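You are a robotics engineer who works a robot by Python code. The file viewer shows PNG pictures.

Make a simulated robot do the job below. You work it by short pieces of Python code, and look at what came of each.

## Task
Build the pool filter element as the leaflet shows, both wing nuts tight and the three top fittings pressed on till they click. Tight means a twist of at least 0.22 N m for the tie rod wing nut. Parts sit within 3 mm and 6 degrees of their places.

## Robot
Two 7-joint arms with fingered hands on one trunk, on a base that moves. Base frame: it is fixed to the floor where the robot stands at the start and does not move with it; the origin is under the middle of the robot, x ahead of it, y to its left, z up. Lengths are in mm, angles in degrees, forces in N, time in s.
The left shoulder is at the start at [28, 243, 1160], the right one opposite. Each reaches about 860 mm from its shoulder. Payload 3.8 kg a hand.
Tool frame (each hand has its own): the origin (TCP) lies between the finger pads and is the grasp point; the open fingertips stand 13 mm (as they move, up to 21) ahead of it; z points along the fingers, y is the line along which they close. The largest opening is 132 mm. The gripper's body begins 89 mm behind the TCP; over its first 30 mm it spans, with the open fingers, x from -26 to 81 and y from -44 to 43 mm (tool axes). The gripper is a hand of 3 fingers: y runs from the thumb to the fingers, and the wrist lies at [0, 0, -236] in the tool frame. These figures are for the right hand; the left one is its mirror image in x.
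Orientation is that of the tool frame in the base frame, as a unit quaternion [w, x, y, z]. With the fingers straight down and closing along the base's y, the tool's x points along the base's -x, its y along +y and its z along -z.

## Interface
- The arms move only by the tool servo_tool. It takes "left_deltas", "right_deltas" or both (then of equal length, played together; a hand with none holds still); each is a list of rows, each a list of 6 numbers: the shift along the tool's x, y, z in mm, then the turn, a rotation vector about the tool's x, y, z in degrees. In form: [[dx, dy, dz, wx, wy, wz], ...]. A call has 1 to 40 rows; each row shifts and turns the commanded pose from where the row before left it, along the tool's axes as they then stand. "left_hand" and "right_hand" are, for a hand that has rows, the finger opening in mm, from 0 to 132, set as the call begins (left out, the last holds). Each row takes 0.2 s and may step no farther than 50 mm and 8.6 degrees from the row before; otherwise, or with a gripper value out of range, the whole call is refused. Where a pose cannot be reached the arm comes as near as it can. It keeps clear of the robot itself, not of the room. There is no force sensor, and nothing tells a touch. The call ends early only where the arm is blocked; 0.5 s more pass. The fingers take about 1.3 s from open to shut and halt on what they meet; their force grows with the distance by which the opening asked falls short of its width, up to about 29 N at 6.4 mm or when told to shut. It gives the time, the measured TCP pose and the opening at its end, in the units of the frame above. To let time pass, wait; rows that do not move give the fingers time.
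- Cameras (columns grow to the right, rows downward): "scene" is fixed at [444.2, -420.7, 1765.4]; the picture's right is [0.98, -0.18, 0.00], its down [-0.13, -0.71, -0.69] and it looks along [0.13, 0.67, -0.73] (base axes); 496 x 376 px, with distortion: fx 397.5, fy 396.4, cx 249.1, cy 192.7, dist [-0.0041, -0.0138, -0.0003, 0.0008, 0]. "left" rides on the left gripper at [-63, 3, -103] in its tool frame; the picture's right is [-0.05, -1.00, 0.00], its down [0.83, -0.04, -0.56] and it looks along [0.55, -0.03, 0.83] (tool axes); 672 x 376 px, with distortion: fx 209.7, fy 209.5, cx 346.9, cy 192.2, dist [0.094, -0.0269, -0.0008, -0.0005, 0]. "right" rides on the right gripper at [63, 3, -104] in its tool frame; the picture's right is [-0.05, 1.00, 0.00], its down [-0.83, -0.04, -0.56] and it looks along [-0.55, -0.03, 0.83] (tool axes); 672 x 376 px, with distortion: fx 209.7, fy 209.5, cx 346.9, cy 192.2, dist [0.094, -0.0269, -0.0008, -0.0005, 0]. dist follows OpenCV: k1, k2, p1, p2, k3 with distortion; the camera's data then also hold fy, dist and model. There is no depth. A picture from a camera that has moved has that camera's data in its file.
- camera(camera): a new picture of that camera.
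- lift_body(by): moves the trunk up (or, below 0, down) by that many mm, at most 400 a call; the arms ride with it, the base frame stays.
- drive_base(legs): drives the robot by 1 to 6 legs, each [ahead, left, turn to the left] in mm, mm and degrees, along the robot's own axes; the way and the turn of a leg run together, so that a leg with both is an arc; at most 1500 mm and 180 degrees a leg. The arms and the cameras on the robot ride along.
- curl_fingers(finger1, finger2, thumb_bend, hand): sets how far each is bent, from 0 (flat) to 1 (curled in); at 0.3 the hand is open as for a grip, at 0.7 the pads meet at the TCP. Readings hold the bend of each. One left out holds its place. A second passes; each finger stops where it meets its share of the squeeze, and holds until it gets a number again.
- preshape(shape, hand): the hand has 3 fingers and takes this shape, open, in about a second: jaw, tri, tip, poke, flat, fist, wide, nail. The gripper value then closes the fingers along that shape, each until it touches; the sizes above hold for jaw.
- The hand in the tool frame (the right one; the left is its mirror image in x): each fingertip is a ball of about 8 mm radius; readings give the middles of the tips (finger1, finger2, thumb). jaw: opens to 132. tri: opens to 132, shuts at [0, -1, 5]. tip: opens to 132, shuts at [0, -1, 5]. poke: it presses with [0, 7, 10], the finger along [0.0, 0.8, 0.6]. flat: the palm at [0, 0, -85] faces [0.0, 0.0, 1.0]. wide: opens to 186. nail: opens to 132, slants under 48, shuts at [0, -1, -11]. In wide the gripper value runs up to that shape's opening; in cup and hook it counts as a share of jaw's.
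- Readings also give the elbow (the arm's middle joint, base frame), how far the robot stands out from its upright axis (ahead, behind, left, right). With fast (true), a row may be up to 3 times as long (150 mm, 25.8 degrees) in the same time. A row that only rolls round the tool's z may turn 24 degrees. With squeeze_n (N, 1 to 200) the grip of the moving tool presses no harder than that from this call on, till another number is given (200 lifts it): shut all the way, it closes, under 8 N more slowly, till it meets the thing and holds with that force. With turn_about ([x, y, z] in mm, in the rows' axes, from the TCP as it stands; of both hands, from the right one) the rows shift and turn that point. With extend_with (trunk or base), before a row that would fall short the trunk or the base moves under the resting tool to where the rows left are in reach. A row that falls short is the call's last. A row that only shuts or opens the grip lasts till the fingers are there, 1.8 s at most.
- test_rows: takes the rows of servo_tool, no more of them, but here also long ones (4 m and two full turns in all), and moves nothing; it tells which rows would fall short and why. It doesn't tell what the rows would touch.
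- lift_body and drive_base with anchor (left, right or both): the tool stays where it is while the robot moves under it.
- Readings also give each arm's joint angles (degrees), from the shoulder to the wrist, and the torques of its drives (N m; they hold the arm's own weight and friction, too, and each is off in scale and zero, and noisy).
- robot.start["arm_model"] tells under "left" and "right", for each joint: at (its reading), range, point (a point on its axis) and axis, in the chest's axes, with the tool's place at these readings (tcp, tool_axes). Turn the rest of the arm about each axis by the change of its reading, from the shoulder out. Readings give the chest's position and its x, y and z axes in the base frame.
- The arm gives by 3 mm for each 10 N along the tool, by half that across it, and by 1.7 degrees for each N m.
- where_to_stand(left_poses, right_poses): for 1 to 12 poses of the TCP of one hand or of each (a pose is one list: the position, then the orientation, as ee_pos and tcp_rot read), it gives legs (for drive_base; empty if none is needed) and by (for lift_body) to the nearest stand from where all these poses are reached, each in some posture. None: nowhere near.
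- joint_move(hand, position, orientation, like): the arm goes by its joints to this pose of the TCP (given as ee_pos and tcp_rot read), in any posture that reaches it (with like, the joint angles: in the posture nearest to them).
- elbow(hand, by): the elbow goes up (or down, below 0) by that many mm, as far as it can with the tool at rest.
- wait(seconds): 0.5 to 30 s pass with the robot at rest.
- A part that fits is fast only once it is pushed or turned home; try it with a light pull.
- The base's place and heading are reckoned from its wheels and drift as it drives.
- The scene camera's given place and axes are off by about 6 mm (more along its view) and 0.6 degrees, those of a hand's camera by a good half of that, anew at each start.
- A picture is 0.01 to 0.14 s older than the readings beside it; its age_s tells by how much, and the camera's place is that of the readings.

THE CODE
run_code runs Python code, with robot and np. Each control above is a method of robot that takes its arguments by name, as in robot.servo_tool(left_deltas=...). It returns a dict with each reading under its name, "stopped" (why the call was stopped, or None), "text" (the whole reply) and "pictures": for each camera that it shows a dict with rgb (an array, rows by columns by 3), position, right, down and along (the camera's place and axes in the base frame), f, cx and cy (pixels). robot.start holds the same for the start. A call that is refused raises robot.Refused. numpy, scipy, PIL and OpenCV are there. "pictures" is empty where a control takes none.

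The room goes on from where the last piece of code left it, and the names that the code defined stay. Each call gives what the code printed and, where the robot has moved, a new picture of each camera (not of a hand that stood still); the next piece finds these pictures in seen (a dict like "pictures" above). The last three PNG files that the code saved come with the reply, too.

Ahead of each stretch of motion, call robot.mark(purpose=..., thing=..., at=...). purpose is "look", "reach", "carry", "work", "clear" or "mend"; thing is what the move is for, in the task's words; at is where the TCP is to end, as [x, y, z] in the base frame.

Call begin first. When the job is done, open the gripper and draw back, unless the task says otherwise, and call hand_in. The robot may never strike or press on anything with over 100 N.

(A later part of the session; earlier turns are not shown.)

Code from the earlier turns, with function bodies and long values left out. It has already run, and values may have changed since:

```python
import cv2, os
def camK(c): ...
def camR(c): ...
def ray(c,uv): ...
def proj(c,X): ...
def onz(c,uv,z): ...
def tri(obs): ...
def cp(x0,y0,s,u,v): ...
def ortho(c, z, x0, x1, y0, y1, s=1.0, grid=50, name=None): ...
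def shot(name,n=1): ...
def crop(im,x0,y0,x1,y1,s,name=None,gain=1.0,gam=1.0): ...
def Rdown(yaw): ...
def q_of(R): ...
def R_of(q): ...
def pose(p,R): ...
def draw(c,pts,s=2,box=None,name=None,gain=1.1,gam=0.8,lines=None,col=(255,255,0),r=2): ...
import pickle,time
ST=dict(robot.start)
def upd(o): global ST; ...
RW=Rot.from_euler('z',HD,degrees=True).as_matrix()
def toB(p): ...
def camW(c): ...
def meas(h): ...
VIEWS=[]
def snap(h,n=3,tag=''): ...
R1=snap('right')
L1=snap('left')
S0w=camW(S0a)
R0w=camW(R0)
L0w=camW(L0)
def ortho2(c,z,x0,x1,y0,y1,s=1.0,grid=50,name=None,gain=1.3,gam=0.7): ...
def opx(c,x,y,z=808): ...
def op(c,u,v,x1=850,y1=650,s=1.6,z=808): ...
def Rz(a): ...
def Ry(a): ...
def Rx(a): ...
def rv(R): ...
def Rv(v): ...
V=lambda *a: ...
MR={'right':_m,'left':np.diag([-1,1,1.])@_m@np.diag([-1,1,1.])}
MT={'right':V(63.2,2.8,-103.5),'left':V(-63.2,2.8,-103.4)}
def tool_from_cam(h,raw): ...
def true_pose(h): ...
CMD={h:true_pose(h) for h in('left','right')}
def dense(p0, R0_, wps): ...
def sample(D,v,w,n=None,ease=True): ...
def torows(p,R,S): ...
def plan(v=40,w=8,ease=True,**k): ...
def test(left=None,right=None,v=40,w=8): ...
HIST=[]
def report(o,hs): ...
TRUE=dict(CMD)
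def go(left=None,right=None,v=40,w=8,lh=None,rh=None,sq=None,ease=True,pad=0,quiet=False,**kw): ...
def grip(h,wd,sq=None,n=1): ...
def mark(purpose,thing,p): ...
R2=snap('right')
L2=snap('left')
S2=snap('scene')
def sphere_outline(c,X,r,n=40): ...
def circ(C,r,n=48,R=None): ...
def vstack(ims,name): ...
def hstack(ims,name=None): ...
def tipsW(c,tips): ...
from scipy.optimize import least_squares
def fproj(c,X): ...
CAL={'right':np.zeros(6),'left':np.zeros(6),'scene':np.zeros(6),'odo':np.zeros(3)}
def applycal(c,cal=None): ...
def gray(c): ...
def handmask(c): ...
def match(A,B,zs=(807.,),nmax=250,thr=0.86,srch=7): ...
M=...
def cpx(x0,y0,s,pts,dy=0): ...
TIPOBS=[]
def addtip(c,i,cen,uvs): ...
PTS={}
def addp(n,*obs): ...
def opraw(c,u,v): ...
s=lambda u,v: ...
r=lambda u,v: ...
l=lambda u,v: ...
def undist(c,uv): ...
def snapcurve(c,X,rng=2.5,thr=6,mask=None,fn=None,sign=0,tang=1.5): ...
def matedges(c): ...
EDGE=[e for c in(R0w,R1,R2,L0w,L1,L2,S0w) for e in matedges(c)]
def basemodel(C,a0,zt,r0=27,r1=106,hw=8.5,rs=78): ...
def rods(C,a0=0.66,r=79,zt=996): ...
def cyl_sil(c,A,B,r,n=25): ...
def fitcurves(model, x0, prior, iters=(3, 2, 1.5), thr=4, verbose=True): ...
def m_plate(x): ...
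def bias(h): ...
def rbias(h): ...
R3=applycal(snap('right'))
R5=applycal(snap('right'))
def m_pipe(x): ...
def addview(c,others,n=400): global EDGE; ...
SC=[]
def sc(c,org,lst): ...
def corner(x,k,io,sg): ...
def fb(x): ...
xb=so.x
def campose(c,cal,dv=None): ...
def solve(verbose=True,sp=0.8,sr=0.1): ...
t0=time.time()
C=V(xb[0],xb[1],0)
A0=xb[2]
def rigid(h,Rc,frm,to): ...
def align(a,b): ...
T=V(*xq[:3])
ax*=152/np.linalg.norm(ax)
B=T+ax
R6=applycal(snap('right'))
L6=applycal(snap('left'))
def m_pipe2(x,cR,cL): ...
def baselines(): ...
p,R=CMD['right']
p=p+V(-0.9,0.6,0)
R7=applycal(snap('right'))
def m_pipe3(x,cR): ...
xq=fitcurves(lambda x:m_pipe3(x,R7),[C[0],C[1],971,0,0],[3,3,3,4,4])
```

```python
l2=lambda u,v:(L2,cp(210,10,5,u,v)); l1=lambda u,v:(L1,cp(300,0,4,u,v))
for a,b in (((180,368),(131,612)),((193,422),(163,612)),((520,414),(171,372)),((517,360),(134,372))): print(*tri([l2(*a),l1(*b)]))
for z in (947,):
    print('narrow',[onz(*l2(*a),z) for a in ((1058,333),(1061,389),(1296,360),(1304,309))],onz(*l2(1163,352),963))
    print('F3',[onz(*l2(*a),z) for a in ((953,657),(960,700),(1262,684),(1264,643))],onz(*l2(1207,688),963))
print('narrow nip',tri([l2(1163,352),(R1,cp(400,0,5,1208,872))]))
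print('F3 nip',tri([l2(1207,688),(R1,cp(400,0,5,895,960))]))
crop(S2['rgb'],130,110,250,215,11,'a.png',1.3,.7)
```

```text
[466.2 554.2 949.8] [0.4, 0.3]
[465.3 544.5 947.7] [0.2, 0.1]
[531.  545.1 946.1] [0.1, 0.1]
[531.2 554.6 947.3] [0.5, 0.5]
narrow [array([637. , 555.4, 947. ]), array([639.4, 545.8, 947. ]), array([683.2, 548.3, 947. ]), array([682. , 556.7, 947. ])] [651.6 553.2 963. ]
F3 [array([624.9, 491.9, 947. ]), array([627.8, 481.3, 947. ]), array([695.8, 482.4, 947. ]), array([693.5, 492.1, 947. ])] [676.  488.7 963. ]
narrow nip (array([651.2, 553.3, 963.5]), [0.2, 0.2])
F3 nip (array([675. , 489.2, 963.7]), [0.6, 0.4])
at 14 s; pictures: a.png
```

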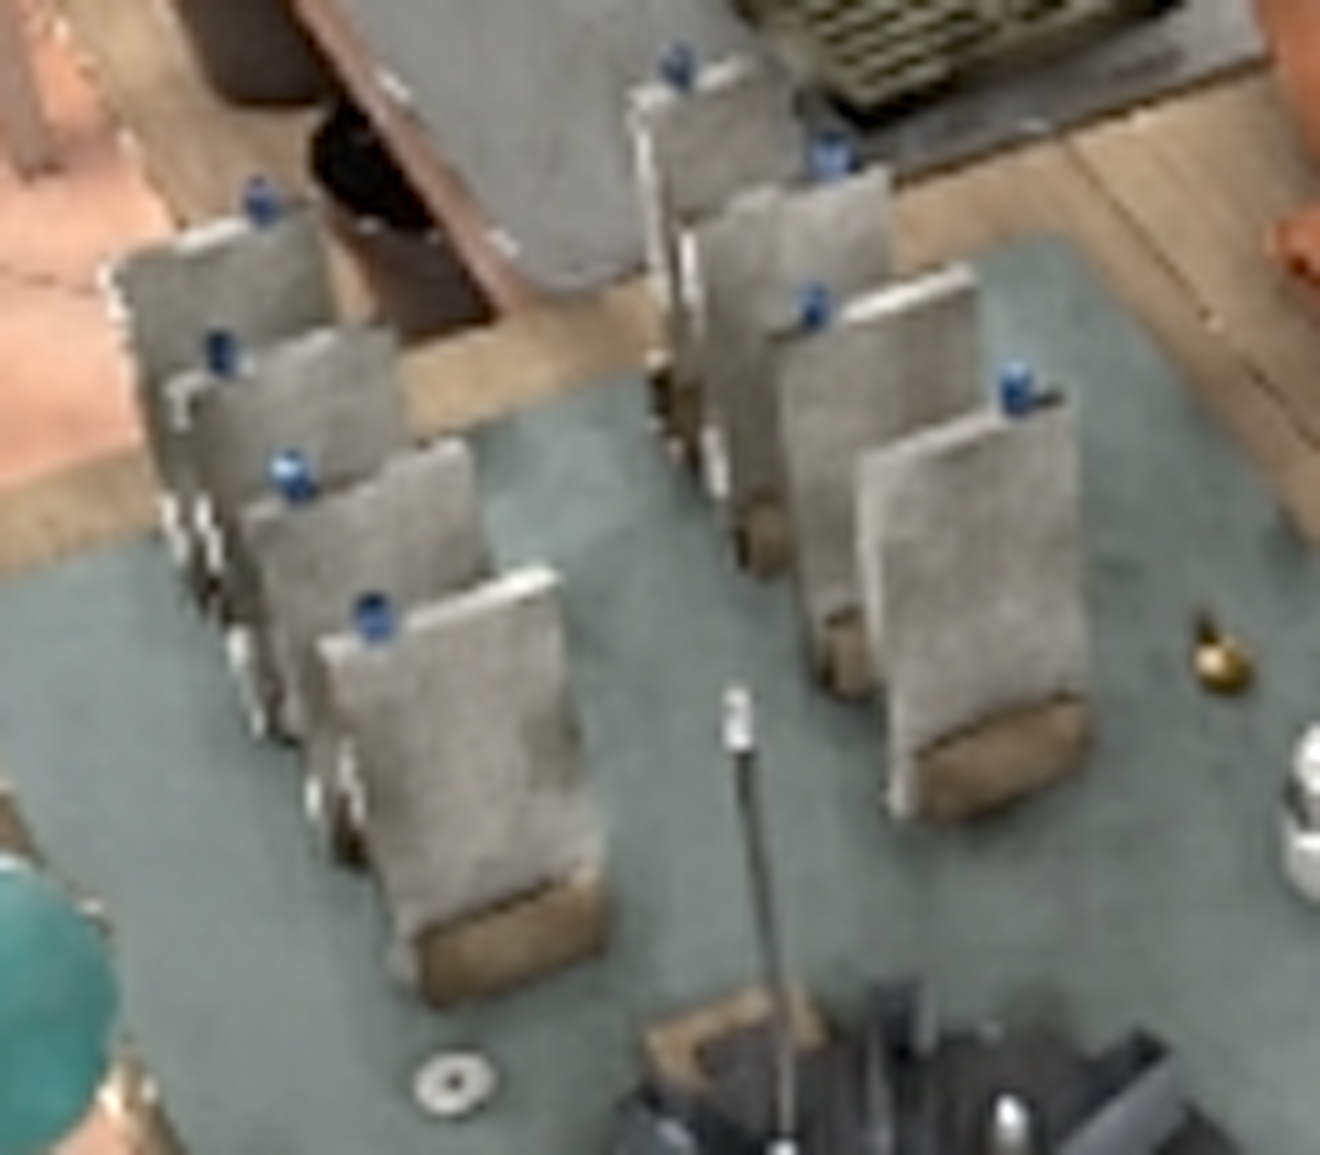

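```python
def toolray(c,uv):
    h=c['name'];d=undist(c,uv)[0]@(MR[h]@Rv(CAL[h][3:]).T);return MT[h]+CAL[h][:3],d
def onx(c,uv,x):
    o,d=toolray(c,uv);return o+d*(x-o[0])/d[0]
vstack([crop(R7['rgb'],140,130,590,376,3.3,None,1.8,.6),crop(R2['rgb'],140,130,590,376,3.3,None,1.8,.6)],'a.png')
hstack([crop(L6['rgb'],310,280,390,340,10,None,1.4,.7),crop(S2['rgb'],130,30,200,110,9,None,1.4,.7)],'b.png')
```

```text
at 14 s; pictures: a.png, b.png
```

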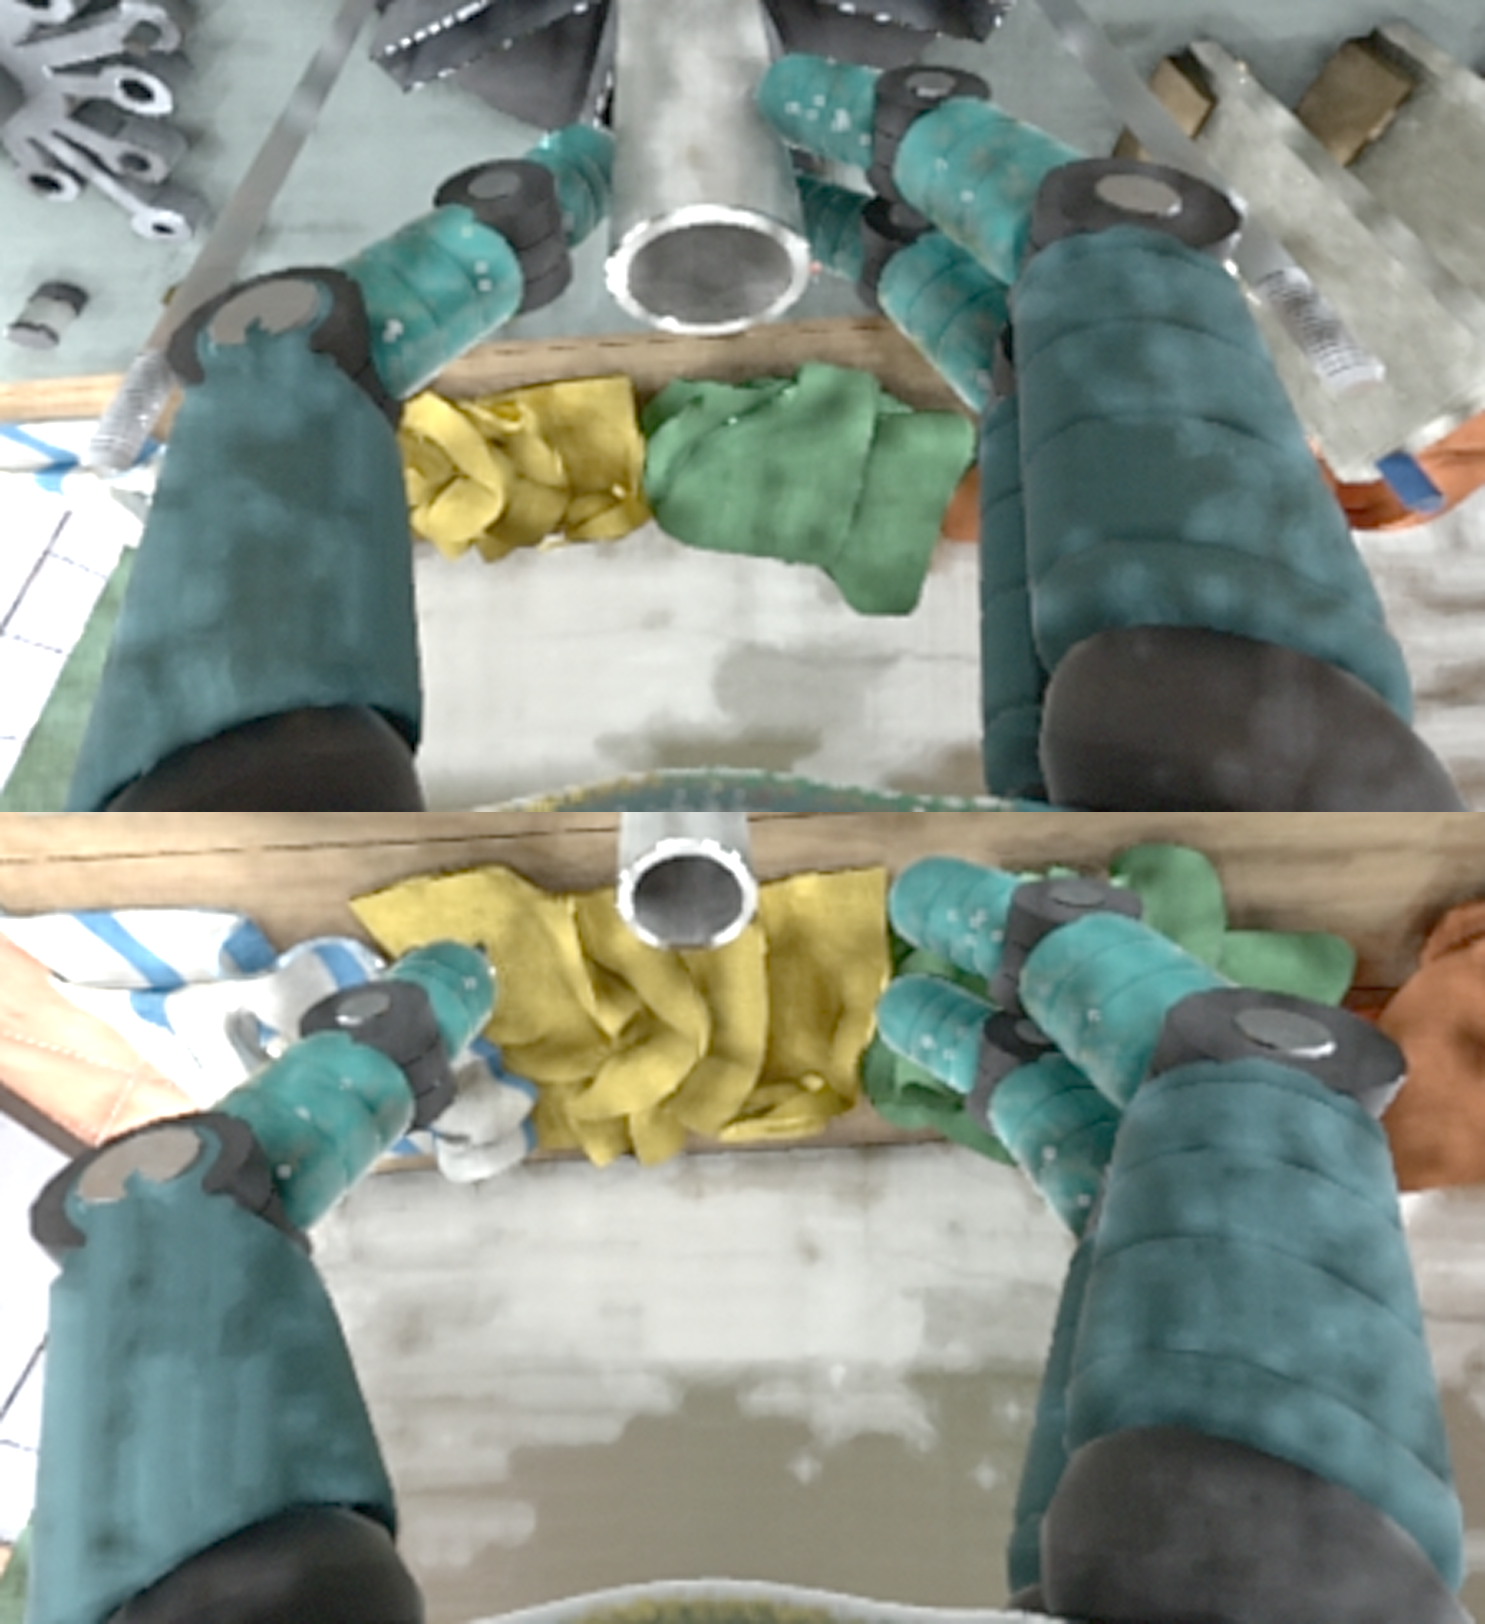

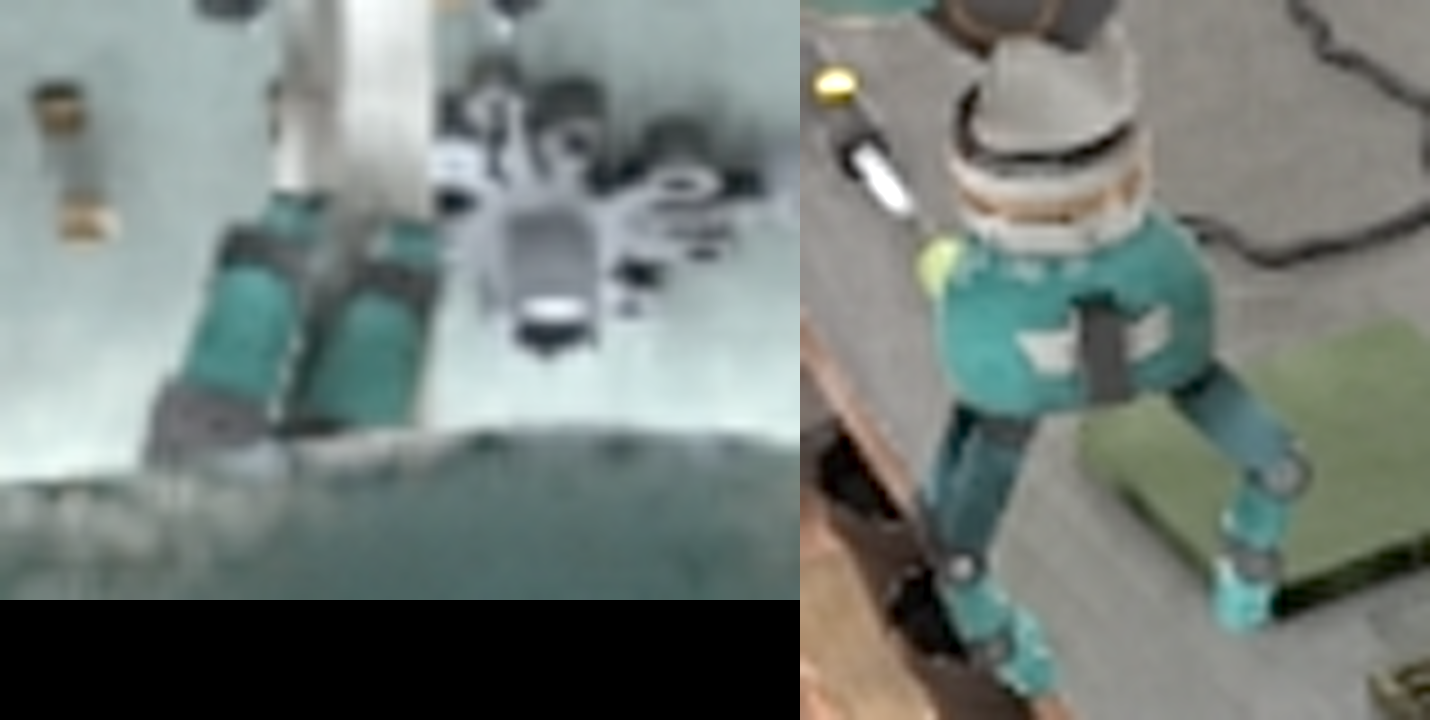

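```python
for c,dy,pts in ((R7,0,dict(thD=(495,186,9),thM=(264,310,10.5),fD=(932,87,21),fM=(1139,194,22.5))),(R2,812,dict(thD=(363,1008,9),thM=(138,1165,10.5),fD=(1080,897,21),fM=(1284,1031,22.5)))):
    print({k:onx(c,cp(140,130,3.3,u,v-dy),x) for k,(u,v,x) in pts.items()})
print([onx(R7,cp(140,130,3.3,u,v),x) for u,v,x in((436,200,9),(555,175,9),(168,350,10.5),(360,290,10.5),(1040,185,22.5),(1240,215,22.5))])
for uv in ((1355,378),(1270,275),(110,462),(150,365)):
    o_,d=ray(R7,cp(140,130,3.3,*uv));y=244.3 if uv[0]>700 else 86.4;print(o_+d*(y-o_[1])/d[1])
```

```text
{'thD': array([  9. , -30. , -14.1]), 'thM': array([ 10.5, -50. , -41.8]), 'fD': array([ 21. ,  34.3, -13.7]), 'fM': array([ 22.5,  44.9, -44.7])}
{'thD': array([  9. , -49.5, -15.1]), 'thM': array([ 10.5, -60.2, -47.7]), 'fD': array([ 21. ,  52.7, -16.2]), 'fM': array([ 22.5,  54.4, -49.9])}
[array([  9. , -38. , -17.3]), array([  9. , -21.2, -11.7]), array([ 10.5, -57.2, -47.5]), array([ 10.5, -40.1, -39.1]), array([ 22.5,  36.6, -42.1]), array([ 22.5,  51.3, -48.9])]
[545.  244.3 993.2]
[545.3 244.3 977.2]
[548.   86.4 992.6]
[545.7  86.4 979.7]
at 14 s; pictures: none, as the robot has not moved
```

```python
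p,R=CMD['right']
mark('clear','standpipe',(546,165,1025))
o=go(right=[(p+V(1,-0.8,1.3),R)],rh=48,v=2,pad=1,quiet=True)
p,R=CMD['right']
o=go(right=[(p+V(0,0,78),R)],v=35,quiet=True)
GN=V(664.2,551.6,942.5)
RN=Rdown(180+0.7)
mark('reach','narrow grid',GN)
o=go(right=[(V(570,60,1035),Ry(-6)@Rdown(45),50),(V(585,-95,1010),Rdown(95))],left=[(V(640,548,1040),Rdown(160),40),(GN+V(0,0,55),RN)],lh=34,rh=80)
R8=applycal(snap('right'));L8=applycal(snap('left'));S8=applycal(snap('scene'))
```

```text
left t=19.1 at [662.1 550.  997.1] err [-2.1 -1.6 -0.4] rot [-0.32, -0.06, 0.23] read- [ 0.7  0.7 -0.6] w 32.9 tips [[-11.6, 24.9, 6.2], [12.3, 25.4, 6.5], [0.1, -26.4, 4.0]]
    j [-44.0, 143.1, 40.1, 82.3, -49.9, 67.5, 104.7] tq [11.86, 1.74, 3.59, -3.13, -0.05, -0.01, -0.02] chest [ 177.4  156.8 1165.1]
right t=19.1 at [ 585.4  -98.  1010.3] err [ 0.4 -3.   0.3] rot [-0.04, -0.16, -0.02] read- [ 0.2  0.4 -0.2] w 77.6 tips [[12.0, 48.1, 4.5], [-11.7, 48.1, 4.9], [0.1, -48.4, 4.1]]
    j [83.6, 77.9, -54.6, 117.9, 99.4, -96.5, -124.5] tq [10.69, 6.17, 6.6, -1.41, -0.06, -0.17, 0.05] chest [ 177.4  156.8 1165.1]
at 19 s; pictures: scene, right, left
```

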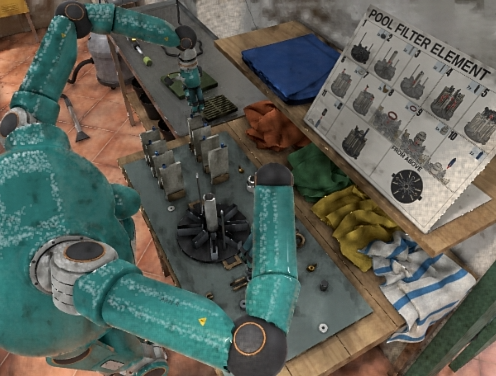

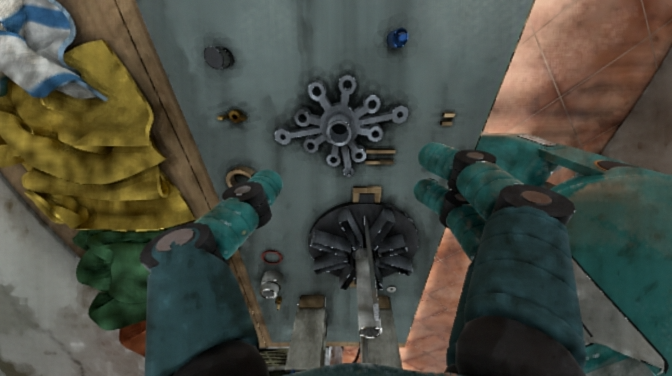

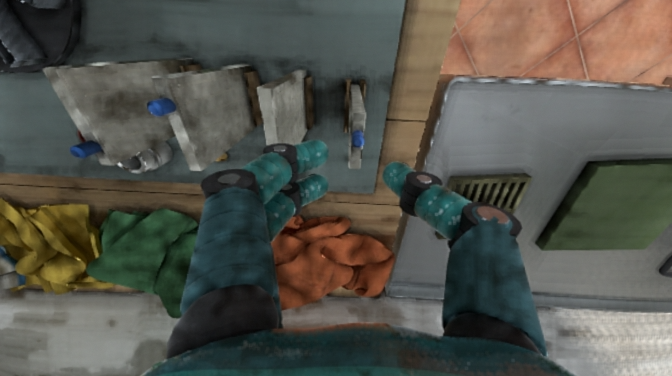

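```python
print(addview(L8,[L1,L2,R1,R5,S0w,R8]),addview(R8,[R1,R2,R3,R5,R0w,L2,S0w]))
PX=solve()
GT=947.5;GH=138.;GTH=10.
def gridpts(x,W):
    # x: top-centre x,y,z, yaw(out dir), lean about long axis, pitch ; frame: a=outward, b=lateral, c=up
    R=Rz(x[3])@Rx(x[4])@Ry(x[5]);T=V(*x[:3]);return T,R
def grid_edges(c,T,R,W,th=GTH,H=GH,zlow=0,ztop=0):
    cl=R.T@(c['position']-T);hw=W/2;ht=th/2
    vis={'a+':cl[0]>hw,'a-':cl[0]<-hw,'b+':cl[1]>ht,'b-':cl[1]<-ht,'c+':cl[2]>0,'c-':False};out=[]
    def seg(p,q,n): return T+(V(*p)+np.linspace(.06,.94,n)[:,None]*(V(*q)-V(*p)))@R.T
    for sa in(1,-1):
        fa='a+' if sa>0 else 'a-'
        for sb in(1,-1):
            fb='b+' if sb>0 else 'b-'
            if vis[fa] or vis[fb]: out.append((seg((sa*hw,sb*ht,-ztop),(sa*hw,sb*ht,-H+zlow),22),vis[fa]!=vis[fb],'v'))
        if vis[fa] or vis['c+']: out.append((seg((sa*hw,-ht*.7,0),(sa*hw,ht*.7,0),6),vis[fa]!=vis['c+'],'te'))
        if vis[fa] and zlow==0: out.append((seg((sa*hw,-ht*.7,-H),(sa*hw,ht*.7,-H),6),True,'be'))
    for sb in(1,-1):
        fb='b+' if sb>0 else 'b-'
        if vis[fb] or vis['c+']: out.append((seg((-hw,sb*ht,0),(hw,sb*ht,0),16),vis[fb]!=vis['c+'],'t'))
        if vis[fb] and zlow==0: out.append((seg((-hw,sb*ht,-H),(hw,sb*ht,-H),16),True,'b'))
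    return out
def nip(T,R,W,h=16,off=14.5): return T+R@V(-W/2+off,0,h)
GR={'narrow':dict(x=[660.4,551.6,GT,0.7,0,0],W=44),'F3':dict(x=[660.5,488,GT,180.7,0,0],W=66),'F2':dict(x=[661,425,GT,0.7,0,0],W=66),'F1':dict(x=[662,362,GT,180.7,0,0],W=66),
    'N4':dict(x=[498.5,549.6,GT,180.7,0,0],W=66),'N3':dict(x=[499,486,GT,0.7,0,0],W=66),'N2':dict(x=[500,423,GT,0.7,0,0],W=66),'N1':dict(x=[501,360,GT,0.7,0,0],W=66)}
def gridlines(c,g,zlow=0):
    T,R=gridpts(g['x'],g['W']);return [e[0] for e in grid_edges(c,T,R,g['W'],zlow=zlow)]+[circ(nip(T,R,g['W']),3.5),circ(nip(T,R,g['W'],0),4.5)]
draw(L8,None,4.3,(40,50,390,200),'a.png',1.4,.7,lines=[L for k in('narrow','F1','F2','F3') for L in gridlines(L8,GR[k])])
hstack([draw(L8,None,10,(325,70,395,180),None,1.4,.7,lines=gridlines(L8,GR['narrow'])),crop(L8['rgb'],325,70,395,180,10,None,1.4,.7)],'b.png')
draw(R8,None,7,(260,160,450,350),'c.png',1.6,.65,lines=baselines()+[circ((C[0],C[1],971.3),16)])
```

```text
16 35
right [0.2, -0.7, -0.34, -0.17, -0.04, 0.46] +- [0.36, 0.49, 0.74, 0.07, 0.07, 0.08]
left [1.03, 4.66, -6.22, -0.25, 0.19, -0.24] +- [0.36, 0.47, 0.76, 0.07, 0.08, 0.08]
scene [8.8, -3.46, 6.64, -0.04, 0.42, 0.3] +- [2.07, 1.59, 2.62, 0.07, 0.11, 0.08]
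odo [2.72, 1.09, 0.16] +- [0.86, 0.92, 0.09]
tip [0.73, 0.13, 0.7, 1.46, 8.17] +- [0.49, 0.67, 0.51, 0.68, 0.17]
mat [808.81, 0.68, -207.3, 204.01, -430.91, 431.03] +- [0.97, 0.07, 0.67, 0.64, 1.09, 0.58]
base [547.55, 165.54, 0.76, 851.19, 31.54, 101.83, 6.74, 80.2] +- [0.49, 0.53, 0.13, 1.01, 0.23, 0.36, 0.14, 0.72]
match med 0.6519892673618992 out 18 tip rms 0.4464999914272886
0 right [0.51, -0.79, 0.16, -0.02, -0.06, -0.11]
1 left [0.06, -0.18, 0.49, -0.03, -0.04, 0.0]
3 right [-0.14, 0.04, 0.09, -0.06, -0.04, 0.02]
4 left [0.04, 0.22, 0.11, -0.0, 0.01, 0.03]
6 right [0.02, -0.14, 0.18, -0.04, -0.02, -0.02]
7 left [0.03, 0.16, -0.24, 0.06, -0.0, 0.03]
9 right [0.08, 0.29, -0.18, 0.13, 0.01, -0.0]
11 right [-0.57, 0.61, -1.01, 0.02, 0.05, -0.05]
17 right [-0.29, -0.16, -0.27, -0.06, 0.01, 0.11]
18 left [0.14, 0.01, -0.1, 0.02, -0.01, -0.0]
washer1 [ 665.8 -239.6  811.7] 0.7 | washer2 [469.1 316.8 811.6] 0.7 | rodR [548.   86.1 995.2] 0.2 | rodL [546.  243.9 996.1] 0.1 | pipe [749.9  17.8 959.6] 2.6 | outlet [743.6 273.8 853.5] 1.1 | oring [735.7 206.  816.9] 0.8 | nut1 [735.2 -82.7 820.6] 0.2 | manA [517.4 -93.7 825.1] 2.0 | manB [675.1 -60.2 825.2] 1.2 | man [597.  -76.9 855.1] 1.8 | N4nip [516.5 550.7 962.3] 1.3 | matNL [387.6 593.9 805.1] 0.2 | matFL [795.8 598.6 811.6] 0.1 | matFR [ 806.3 -263.6  808.5] 0.9 |
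at 19 s; pictures: a.png, b.png, c.png
```

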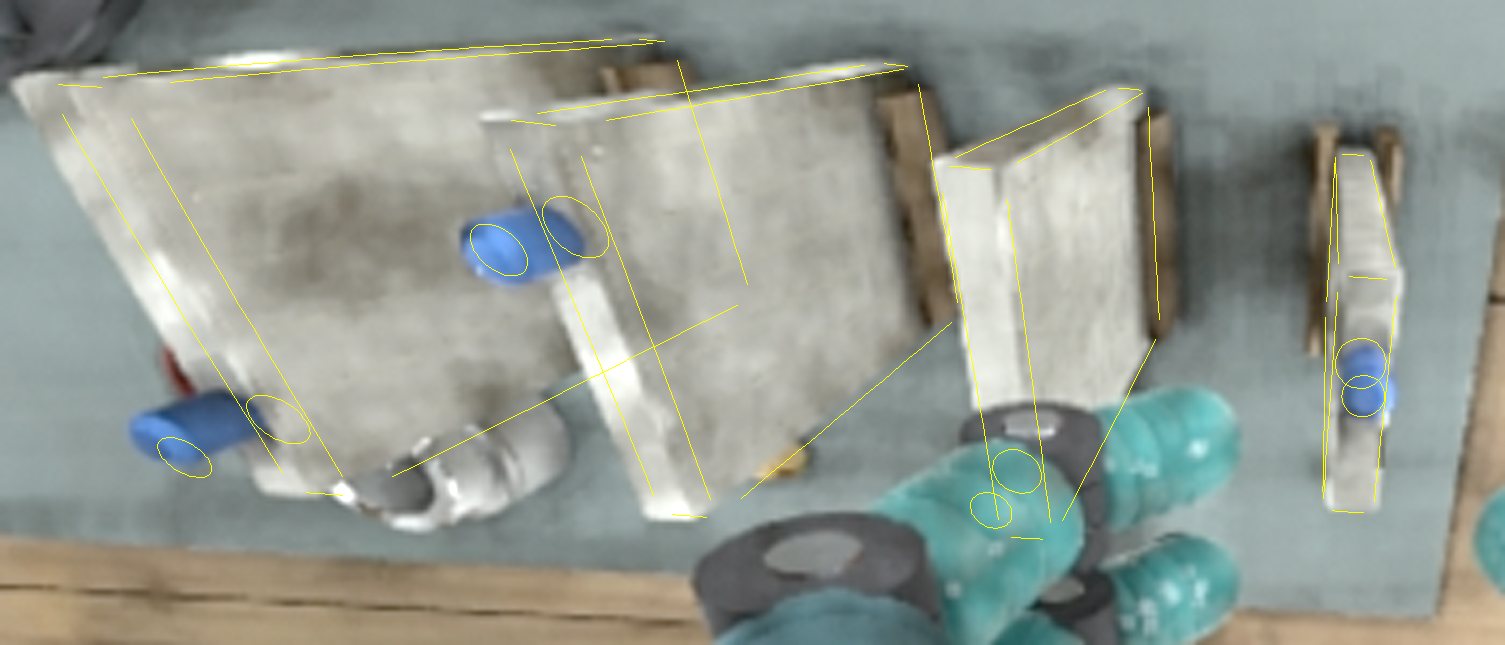

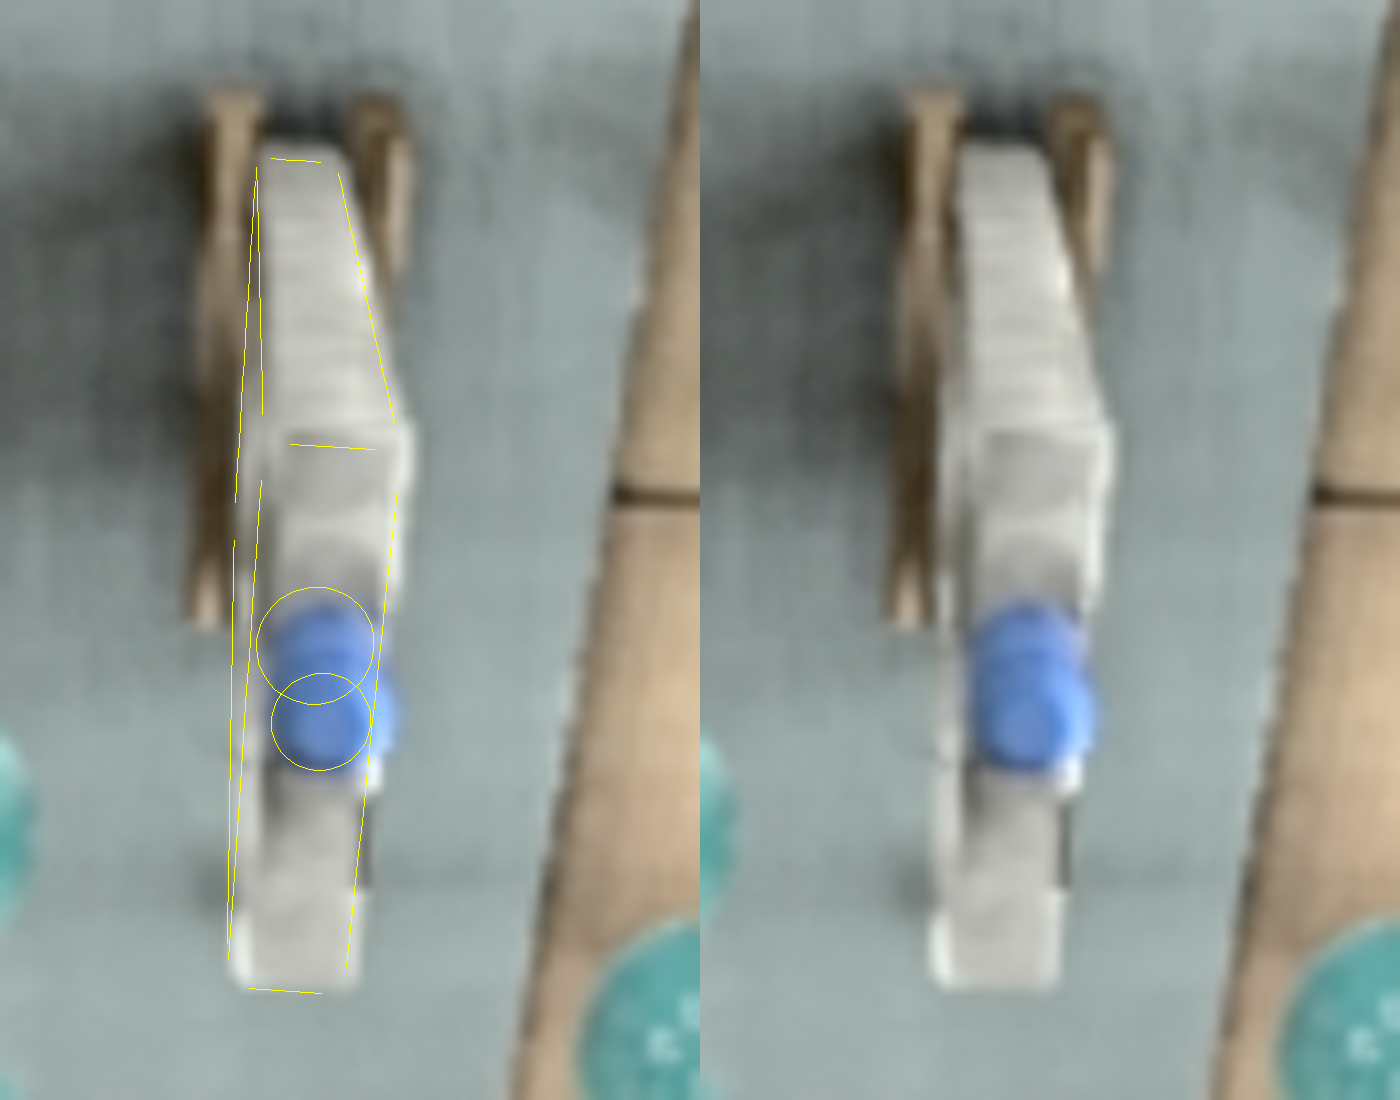

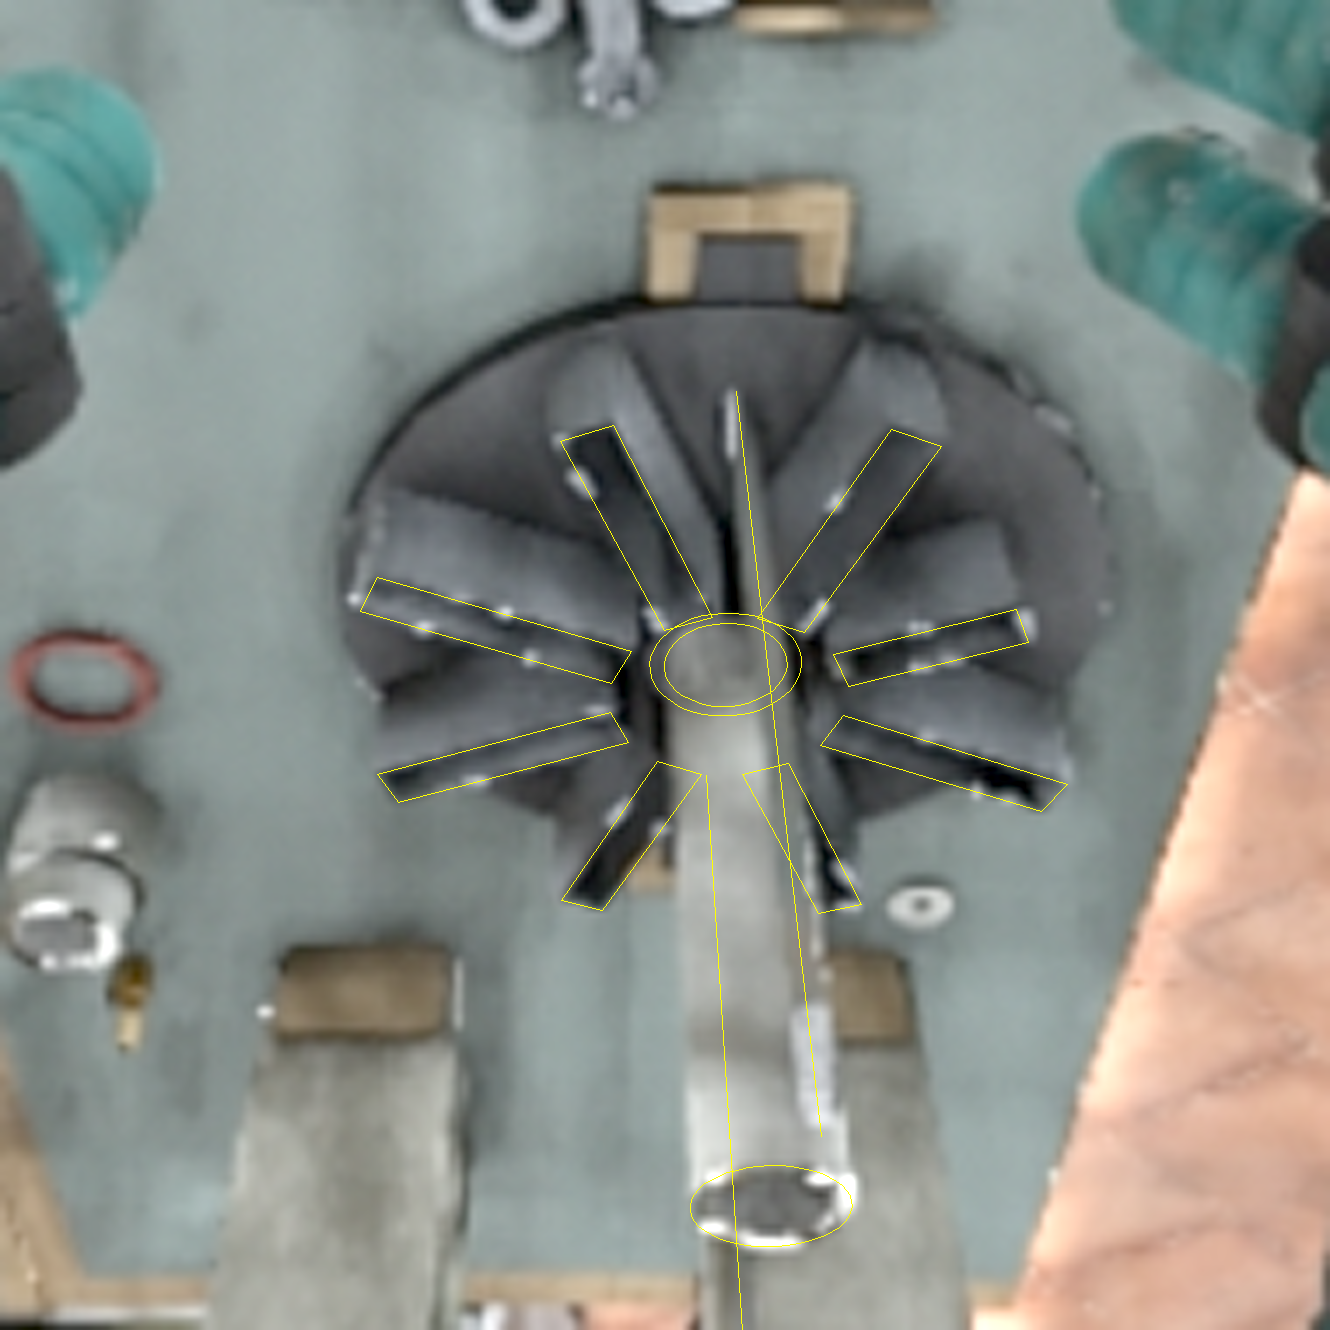

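```python
def occluded(c,X,skip):
    # is the line camera->X blocked by another grid box?
    occ=np.zeros(len(X),bool)
    for k,g in GR.items():
        if k==skip: continue
        if c['t'] >= g.get('t0',1e9) and c['t']<g.get('t1',1e9): continue
        gx=g['x'] if c['t']<g.get('t0',1e9) else g['xs']
        T,R=gridpts(gx,g['W']);o=R.T@(c['position']-T);D=(X-T)@R-o
        lo=V(-g['W']/2-1.5,-6.5,-GH);hi=V(g['W']/2+1.5,6.5,1.5)
        with np.errstate(divide='ignore',invalid='ignore'):
            t1=(lo-o)/D;t2=(hi-o)/D
        a=np.minimum(t1,t2).max(1);b=np.maximum(t1,t2).min(1);occ|=(a<b)&(a<1)&(b>0)
    return occ
for c in VIEWS: c.setdefault('t',0)
def tealmask(c):
    if 'tm' not in c:
        a=c['rgb'].astype(float);teal=((a[...,1]>1.4*a[...,0])&(a[...,2]>1.3*a[...,0])&(a[...,2]<1.35*a[...,1])).astype(np.uint8)
        teal=cv2.morphologyEx(teal,cv2.MORPH_OPEN,np.ones((3,3),np.uint8));teal=cv2.morphologyEx(teal,cv2.MORPH_CLOSE,np.ones((21,21),np.uint8))
        c['tm']=(cv2.dilate(teal,np.ones((7,7),np.uint8))==0).astype(np.uint8)
    return c['tm']
def fit_grid(name,views,x0=None,prior=(2,2,.7,1.5,1,.5),zlow=0,dims=False,iters=(3,2,1.5),verbose=True):
    g=GR[name];x0=np.array(g['x'] if x0 is None else x0,float);keeps={}
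    T0,R0_=gridpts(x0,g['W'])
    sel=[]
    for c in views:
        cl=R0_.T@(c['position']-T0);sel.append((c,cl))
    def model(x):
        W,th=(x[6],x[7]) if dims else (g['W'],GTH);T,R=gridpts(x,W);out=[]
        for c,cl in sel:
            cc={'position':T+R@cl}
            for j,(X,sil,kind) in enumerate(grid_edges(cc,T,R,W,th,zlow=zlow,_w=g['W'])):
                if not sil: continue
                key=(c['id'],j)
                if key not in keeps: keeps[key]=~occluded(c,X,name)
                out.append((c,X,dict(mask=tealmask(c),keep=keeps[key],thr=7,tang=1.0)))
        return out
    return fitcurves(model,np.r_[x0,[g['W'],GTH]] if dims else x0,np.r_[prior,[1.5,1]] if dims else prior,iters=iters,verbose=verbose)
def grid_edges(c,T,R,W,th=None,H=None,zlow=0,ztop=0,_w=None):
    th=th or GTH;H=H or GH
    cl=R.T@(c['position']-T);hw=W/2;ht=th/2;h0=(_w or W)/2
    vis={'a+':cl[0]>h0,'a-':cl[0]<-h0,'b+':cl[1]>5.1,'b-':cl[1]<-5.1,'c+':cl[2]>0};out=[]
    def seg(p,q,n): return T+(V(*p)+np.linspace(.06,.94,n)[:,None]*(V(*q)-V(*p)))@R.T
    for sa in(1,-1):
        fa='a+' if sa>0 else 'a-'
        for sb in(1,-1):
            fb='b+' if sb>0 else 'b-'
            if vis[fa] or vis[fb]: out.append((seg((sa*hw,sb*ht,-ztop),(sa*hw,sb*ht,-H+zlow),22),vis[fa]!=vis[fb],'v'))
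        if vis[fa] or vis['c+']: out.append((seg((sa*hw,-ht*.7,0),(sa*hw,ht*.7,0),6),vis[fa]!=vis['c+'],'te'))
        if vis[fa] and zlow==0: out.append((seg((sa*hw,-ht*.7,-H),(sa*hw,ht*.7,-H),6),True,'be'))
    for sb in(1,-1):
        fb='b+' if sb>0 else 'b-'
        if vis[fb] or vis['c+']: out.append((seg((-hw,sb*ht,0),(hw,sb*ht,0),16),vis[fb]!=vis['c+'],'t'))
        if vis[fb] and zlow==0: out.append((seg((-hw,sb*ht,-H),(hw,sb*ht,-H),16),True,'b'))
    return out
GR['narrow']['x'][:2]=[659.7,552.2];GR['F1']['x'][:2]=[661.5,358.5];GR['F2']['x'][:2]=[661,422.5];GR['F3']['x'][:2]=[660.3,487]
for k,vw in dict(narrow=[L8,L2],F3=[L8,L2,R1],F2=[L8,L2,R5],F1=[L8,R5,R8,R7],N4=[L1,L2,L0w],N3=[L1,L2,L0w,R1],N2=[L1,L0w,R1],N1=[L1,L0w,R1,L2]).items():
    print(k,end=' ');x=fit_grid(k,vw,zlow=32,dims=True,verbose=False);print(np.round(x,1));GR[k]['fit']=x
```

```text
narrow [659.6 552.1 947.7   0.7  -0.1   0.2  44.4   9.9]
F3 [659.7 488.  949.4 180.8   0.2  -0.1  65.5  10.1]
F2 [661.3 422.1 947.1  -2.5   0.5   0.2  67.8   9.7]
F1 [660.9 357.6 947.7 179.9  -1.1   0.   65.6  11.7]
N4 [498.7 550.4 949.4 181.   -0.1  -0.4  65.9   9.5]
N3 [499.4 486.3 949.2   1.3   0.    0.1  65.6  10.3]
N2 [500.  421.7 949.3   1.5  -0.1   0.1  65.6  10.5]
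N1 [500.6 357.6 948.9   0.9  -0.5   0.1  65.4  10.9]
at 19 s; pictures: none, as the robot has not moved
```

```python
GT=948.5;GH=139.5;MAT=809.0
C=V(xb[0],xb[1],0);A0=xb[2]
for i,k in enumerate(('N1','N2','N3','N4')): GR[k]['x'][:3]=[500.7-0.67*i,357.7+64.23*i,GT]
for i,k in enumerate(('F1','F2','F3','narrow')): GR[k]['x'][:3]=[661.6-0.67*i,359.5+64.23*i,GT]
def slot(k,r,z): return V(C[0],C[1],z)+Rz(A0+22.5+45*k)@V(r,0,0)
def test_chain(h,chain):
    p,R=CMD[h];S=[]
    for wps in chain:
        D=dense(p,R,wps);s_=sample(D,150,25,None,False);S+=s_;p,R=s_[-1]
    o=robot.test_rows(**{h+'_deltas':torows(*CMD[h],S)});print(len(S),o['text'].split('\n')[0][:400]);return o
GN=V(663.6,551.55,941)
o=test_chain('left',[[(GN,RN)],[(V(663,551,1140),RN,40),(V(570,350,1140),Rdown(100),40),(slot(4,60,1140),Rdown(23.2),30),(slot(4,60,951),Rdown(23.2))]])
def Rslot(k,inside,tilt):
    a=A0+22.5+45*k;psi=a+(180 if inside else 0)
    return Rv(Rz(a)@V(0,tilt,0))@Rdown(psi)
print(Rslot(0,False,12)[:,2])
for k,ins,t in((6,False,12),(5,True,12),(1,True,12),(2,False,12),(7,False,0),(0,False,0),(3,True,0)):
    R=Rslot(k,ins,t);print(k,end=' ')
    test_chain('left',[[(V(600,480,1100),Rdown(90),0),(V(550,400,1130),Rdown(0),0),(slot(k,85,1135),R,0),(slot(k,85,951),R)]])
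```

```text
10 left hand would fall short: row 6, 7, 8, 9, 10 (row 6: joint 2 at its end (1 is at the shoulder); short by 4.0 mm and 1.0 degrees; another posture of the arm reaches the last pose; with extend_with the robot looks for a place from which the rows are in reach)
[-0.2 -0.1 -1. ]
6 12 left hand would fall short: row 9, 10, 11, 12 (row 9: joint 2 at its end (1 is at the shoulder); short by 65.0 mm and 14.0 degrees; another posture of the arm reaches the last pose; with extend_with the robot looks for a place from which the rows are in reach)
5 12 left hand would fall short: row 9, 10, 11, 12 (row 9: joint 2 at its end (1 is at the shoulder); short by 50.0 mm and 11.0 degrees; another posture of the arm reaches the last pose; with extend_with the robot looks for a place from which the rows are in reach)
1 13 left hand would fall short: row 11, 12, 13 (row 11: joint 2 at its end (1 is at the shoulder); short by 24.0 mm and 16.0 degrees; another posture of the arm reaches the last pose; with extend_with the robot looks for a place from which the rows are in reach)
2 14 left hand would fall short: row 14 (row 14: joint 2 at its end (1 is at the shoulder); short by 117.0 mm and 1.0 degrees; another posture of the arm reaches the last pose; with extend_with the robot looks for a place from which the rows are in reach)
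7 11 left hand would fall short: row 9, 10, 11 (row 9: joint 2 at its end (1 is at the shoulder); short by 107.0 mm and 8.0 degrees; another posture of the arm reaches the last pose; with extend_with the robot looks for a place from which the rows are in reach)
0 10 left hand would fall short: row 8, 9, 10 (row 8: joint 2 at its end (1 is at the shoulder); short by 31.0 mm and 1.0 degrees; another posture of the arm reaches the last pose; with extend_with the robot looks for a place from which the rows are in reach)
3 10 left hand would fall short: row 9, 10 (row 9: joint 2 at its end (1 is at the shoulder); short by 110.0 mm and 11.0 degrees; another posture of the arm reaches the last pose; with extend_with the robot looks for a place from which the rows are in reach)
at 19 s; pictures: scene
```

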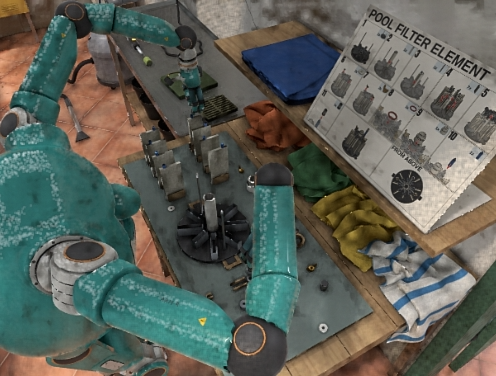

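```python
AM=robot.start['arm_model']
def chest():
    return RW.T@np.array(ST['chest position']),RW.T@np.array(ST['chest axes']).T
def fk(h,q,pts=False):
    m=AM[h];R=np.eye(3);t=np.zeros(3);P_=[];AX=[]
    for i in range(7):
        a=np.array(m['axis'][i]);a=a/np.linalg.norm(a);p=np.array(m['point'][i]);P_.append(R@p+t);AX.append(R@a)
        Ri=Rv(a*(q[i]-m['at'][i]));t=R@(p-Ri@p)+t;R=R@Ri
    cp_,cR=chest();Rt=np.array(m['tool_axes']).T
    out=(cp_+cR@(R@np.array(m['tcp'])+t),cR@R@Rt)
    return out+([cp_+cR@p for p in P_],[cR@a for a in AX]) if pts else out
print(np.array(ST['chest axes']),chest()[1])
for h in('left','right'):
    q=ST[h+'_joint angles'];p,R,Pj,_=fk(h,q,True);print(p,TRUE[h][0],np.round(rv(R@TRUE[h][1].T),1),Pj[3],RW.T@ST[h+'_elbow'])
```

```text
[[ 0.9  0.3 -0.2]
 [-0.3  1.   0. ]
 [ 0.2  0.1  1. ]] [[ 1.  -0.   0.2]
 [ 0.   1.   0. ]
 [-0.2  0.   1. ]]
[661.6 551.4 996.2] [662.1 550.  997.1] [ 0.1  0.  -0.1] [ 381.9  598.5 1328.5] [ 383.1  599.  1326.8]
[ 584.8  -96.2 1010.1] [ 585.4  -98.  1010.3] [-0.1  0.1  0. ] [ 413.9 -338.4 1208.1] [ 415.6 -338.2 1206.7]
at 19 s; pictures: none, as the robot has not moved
```

```python
def ik(h,p,R,q0,wq=0.02,lim=3,fix=None):
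    lo=np.array([r[0] for r in AM[h]['range']])+lim;hi=np.array([r[1] for r in AM[h]['range']])-lim
    q0=np.clip(np.array(q0,float),lo+.01,hi-.01)
    def f(q):
        a,B=fk(h,q);r=[a-p,rv(B@R.T)*4,(q-q0)*wq]
        if fix is not None: r.append([(q[fix[0]]-fix[1])*2])
        return np.concatenate(r)
    so=least_squares(f,q0,bounds=(lo,hi),max_nfev=60);a,B=fk(h,so.x)
    return so.x,np.linalg.norm(a-p),np.linalg.norm(rv(B@R.T))
def margin(h,q): return min(min(q[i]-r[0],r[1]-q[i]) for i,r in enumerate(AM[h]['range']))
print(np.round(AM['left']['axis'],2))
rng=np.random.default_rng(0)
def sols(h,p,R,n=30):
    out=[]
    for i in range(n):
        q0=[rng.uniform(*r) for r in AM[h]['range']];q,e,er=ik(h,p,R,q0,0.003)
        if e<1 and er<.3: out.append((q,fk(h,q,True)[2][3]))
    return out
for nm,p,R in (('pre',GN+V(0,0,55),RN),('slot4',slot(4,60,1135),Rdown(23.2))):
    print(nm)
    for q,e in sorted(sols('left',p,R,50),key=lambda s:(s[0][1]>90,s[0][5]>0,s[1][2])): print('  ',q,e,round(margin('left',q)))
```

```text
[[ 0.  -1.  -0.3]
 [ 0.9 -0.1  0.3]
 [ 0.1 -0.9 -0.5]
 [ 0.4  0.5 -0.8]
 [-0.8  0.6 -0.1]
 [ 0.5  0.8  0.1]
 [-0.2  0.   1. ]]
pre
   [  61.4   69.7  -24.    90.7   80.3 -112.   -61.2] [ 404.7  656.6 1125.6] 3
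   [  61.4   69.7  -24.    90.7   80.3 -112.   -61.2] [ 404.7  656.6 1125.6] 3
   [ 84.5  83.5 -64.2  91.8  98.1 -91.7 -60.9] [ 388.1  667.2 1219.4] 23
   [ 118.5    0.7  111.7   91.9  -99.   -88.6 -156.8] [ 523.   287.6 1235. ] 15
   [ 124.2    3.5  119.9   91.7 -105.1  -81.8 -155.4] [ 517.6  292.8 1267. ] 17
   [ 119.9   83.9 -113.6   91.9  112.1  -75.2  -65.4] [ 387.   644.3 1298. ] 33
   [ 138.9   17.6  144.    91.  -128.6  -61.7 -144.7] [ 490.8  341.7 1357.2] 3
   [ 61.4  69.7 -24.   90.7 -99.8 112.  118.7] [ 404.8  656.5 1125.6] 3
   [ 61.4  69.7 -24.   90.7 -99.8 112.  118.7] [ 404.8  656.5 1125.6] 3
   [ 97.2  -1.9  82.   92.  101.2 112.   23.6] [ 528.7  306.7 1126.2] 3
   [ 63.2  72.1 -28.3  90.8 -97.  109.1 119.2] [ 401.6  660.6 1138.2] 6
   [107.6  -2.1  96.5  92.1  91.3 100.8  22.3] [ 528.4  290.6 1177.3] 14
   [ 80.3  82.4 -57.9  91.7 -83.9  94.2 119.4] [ 389.4  668.2 1207.7] 21
   [119.9   1.3 113.6  91.8  79.6  87.   23.4] [ 521.9  288.4 1242.3] 24
   [121.4   2.  115.8  91.8  78.   85.2  23.8] [ 520.5  289.6 1251. ] 25
   [101.2  85.4 -87.6  92.1 -75.4  83.7 117.5] [ 386.   659.8 1257.7] 31
   [123.8   3.3 119.4  91.7  75.3  82.3  24.5] [ 518.   292.4 1265. ] 26
   [131.8   9.3 131.7  91.4  64.8  71.9  28.4] [ 506.8  309.9 1312.7] 15
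   [135.9  13.7 138.6  91.2  57.8  66.1  31.8] [ 498.4  325.9 1338.4] 8
   [ 138.9   75.8 -144.    91.   -53.8   63.3  107.5] [ 394.8  607.7 1350.7] 3
   [ 138.9   75.8 -144.    91.   -53.8   63.3  107.5] [ 394.8  607.7 1350.7] 3
   [-53.9 139.3  56.2  81.3 120.8 -73.3 -71.3] [ 380.5  616.7 1303.6] 8
   [-53.7 139.3  55.9  81.3 -59.1  73.2 108.6] [ 380.6  616.4 1303.9] 8
   [-48.8 141.2  48.   81.5 -54.7  70.4 106.7] [ 382.   607.5 1316. ] 6
   [-46.9 142.1  44.7  81.6 -52.7  69.3 105.8] [ 382.8  603.2 1321.1] 5
   [-43.6 144.   39.   81.7 -49.   67.1 104. ] [ 384.3  594.7 1330.1] 3
   [-43.6 144.   39.   81.7 -49.   67.1 104. ] [ 384.3  594.7 1330.1] 3
   [-43.6 144.   39.   81.7 -49.   67.1 104. ] [ 384.3  594.7 1330.1] 3
slot4
   [ 109.7   31.7  -48.1  107.5  108.9 -112.  -141.7] [ 536.5  412.1 1251.1] 3
   [ 110.9   32.8  -49.7  107.5  109.8 -110.4 -142.3] [ 534.5  415.6 1258.6] 5
   [ 124.7   41.2  -67.8  108.   119.   -94.5 -149.6] [ 504.   438.3 1333.7] 20
   [ 131.8   43.4  -76.7  108.2  123.6  -87.9 -153.6] [ 484.6  440.8 1366. ] 18
   [ 143.1   44.6  -90.7  108.3  131.3  -78.7 -160.6] [ 450.5  435.4 1410.6] 11
   [112.8  34.3 -52.3 107.6 -68.9 107.9  36.7] [ 531.1  420.5 1270.1] 7
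   [116.   36.6 -56.5 107.7 -66.7 103.9  35.1] [ 524.8  427.3 1288.4] 11
   [116.7  37.1 -57.5 107.8 -66.2 103.1  34.7] [ 523.2  428.6 1292.4] 12
   [121.3  39.7 -63.5 107.9 -63.2  98.   32.2] [ 512.5  435.2 1317.1] 17
   [122.8  40.4 -65.3 108.  -62.3  96.5  31.5] [ 509.   436.7 1324.2] 19
   [123.3  40.6 -66.  108.  -61.9  95.9  31.2] [ 507.6  437.2 1326.9] 19
   [125.3  41.4 -68.6 108.  -60.6  93.9  30.1] [ 502.5  438.7 1336.6] 21
   [125.8  41.6 -69.2 108.1 -60.3  93.4  29.8] [ 501.1  439.  1338.9] 22
   [139.8  44.5 -86.6 108.3 -51.1  81.3  21.6] [ 461.1  438.1 1398. ] 30
   [143.8  44.6 -91.5 108.3 -48.2  78.2  18.9] [ 448.4  434.7 1413. ] 26
   [ 167.    38.  -120.7  107.8  -25.6   62.9   -2.4] [ 361.2  386.2 1483.1] 3
at 19 s; pictures: none, as the robot has not moved
```

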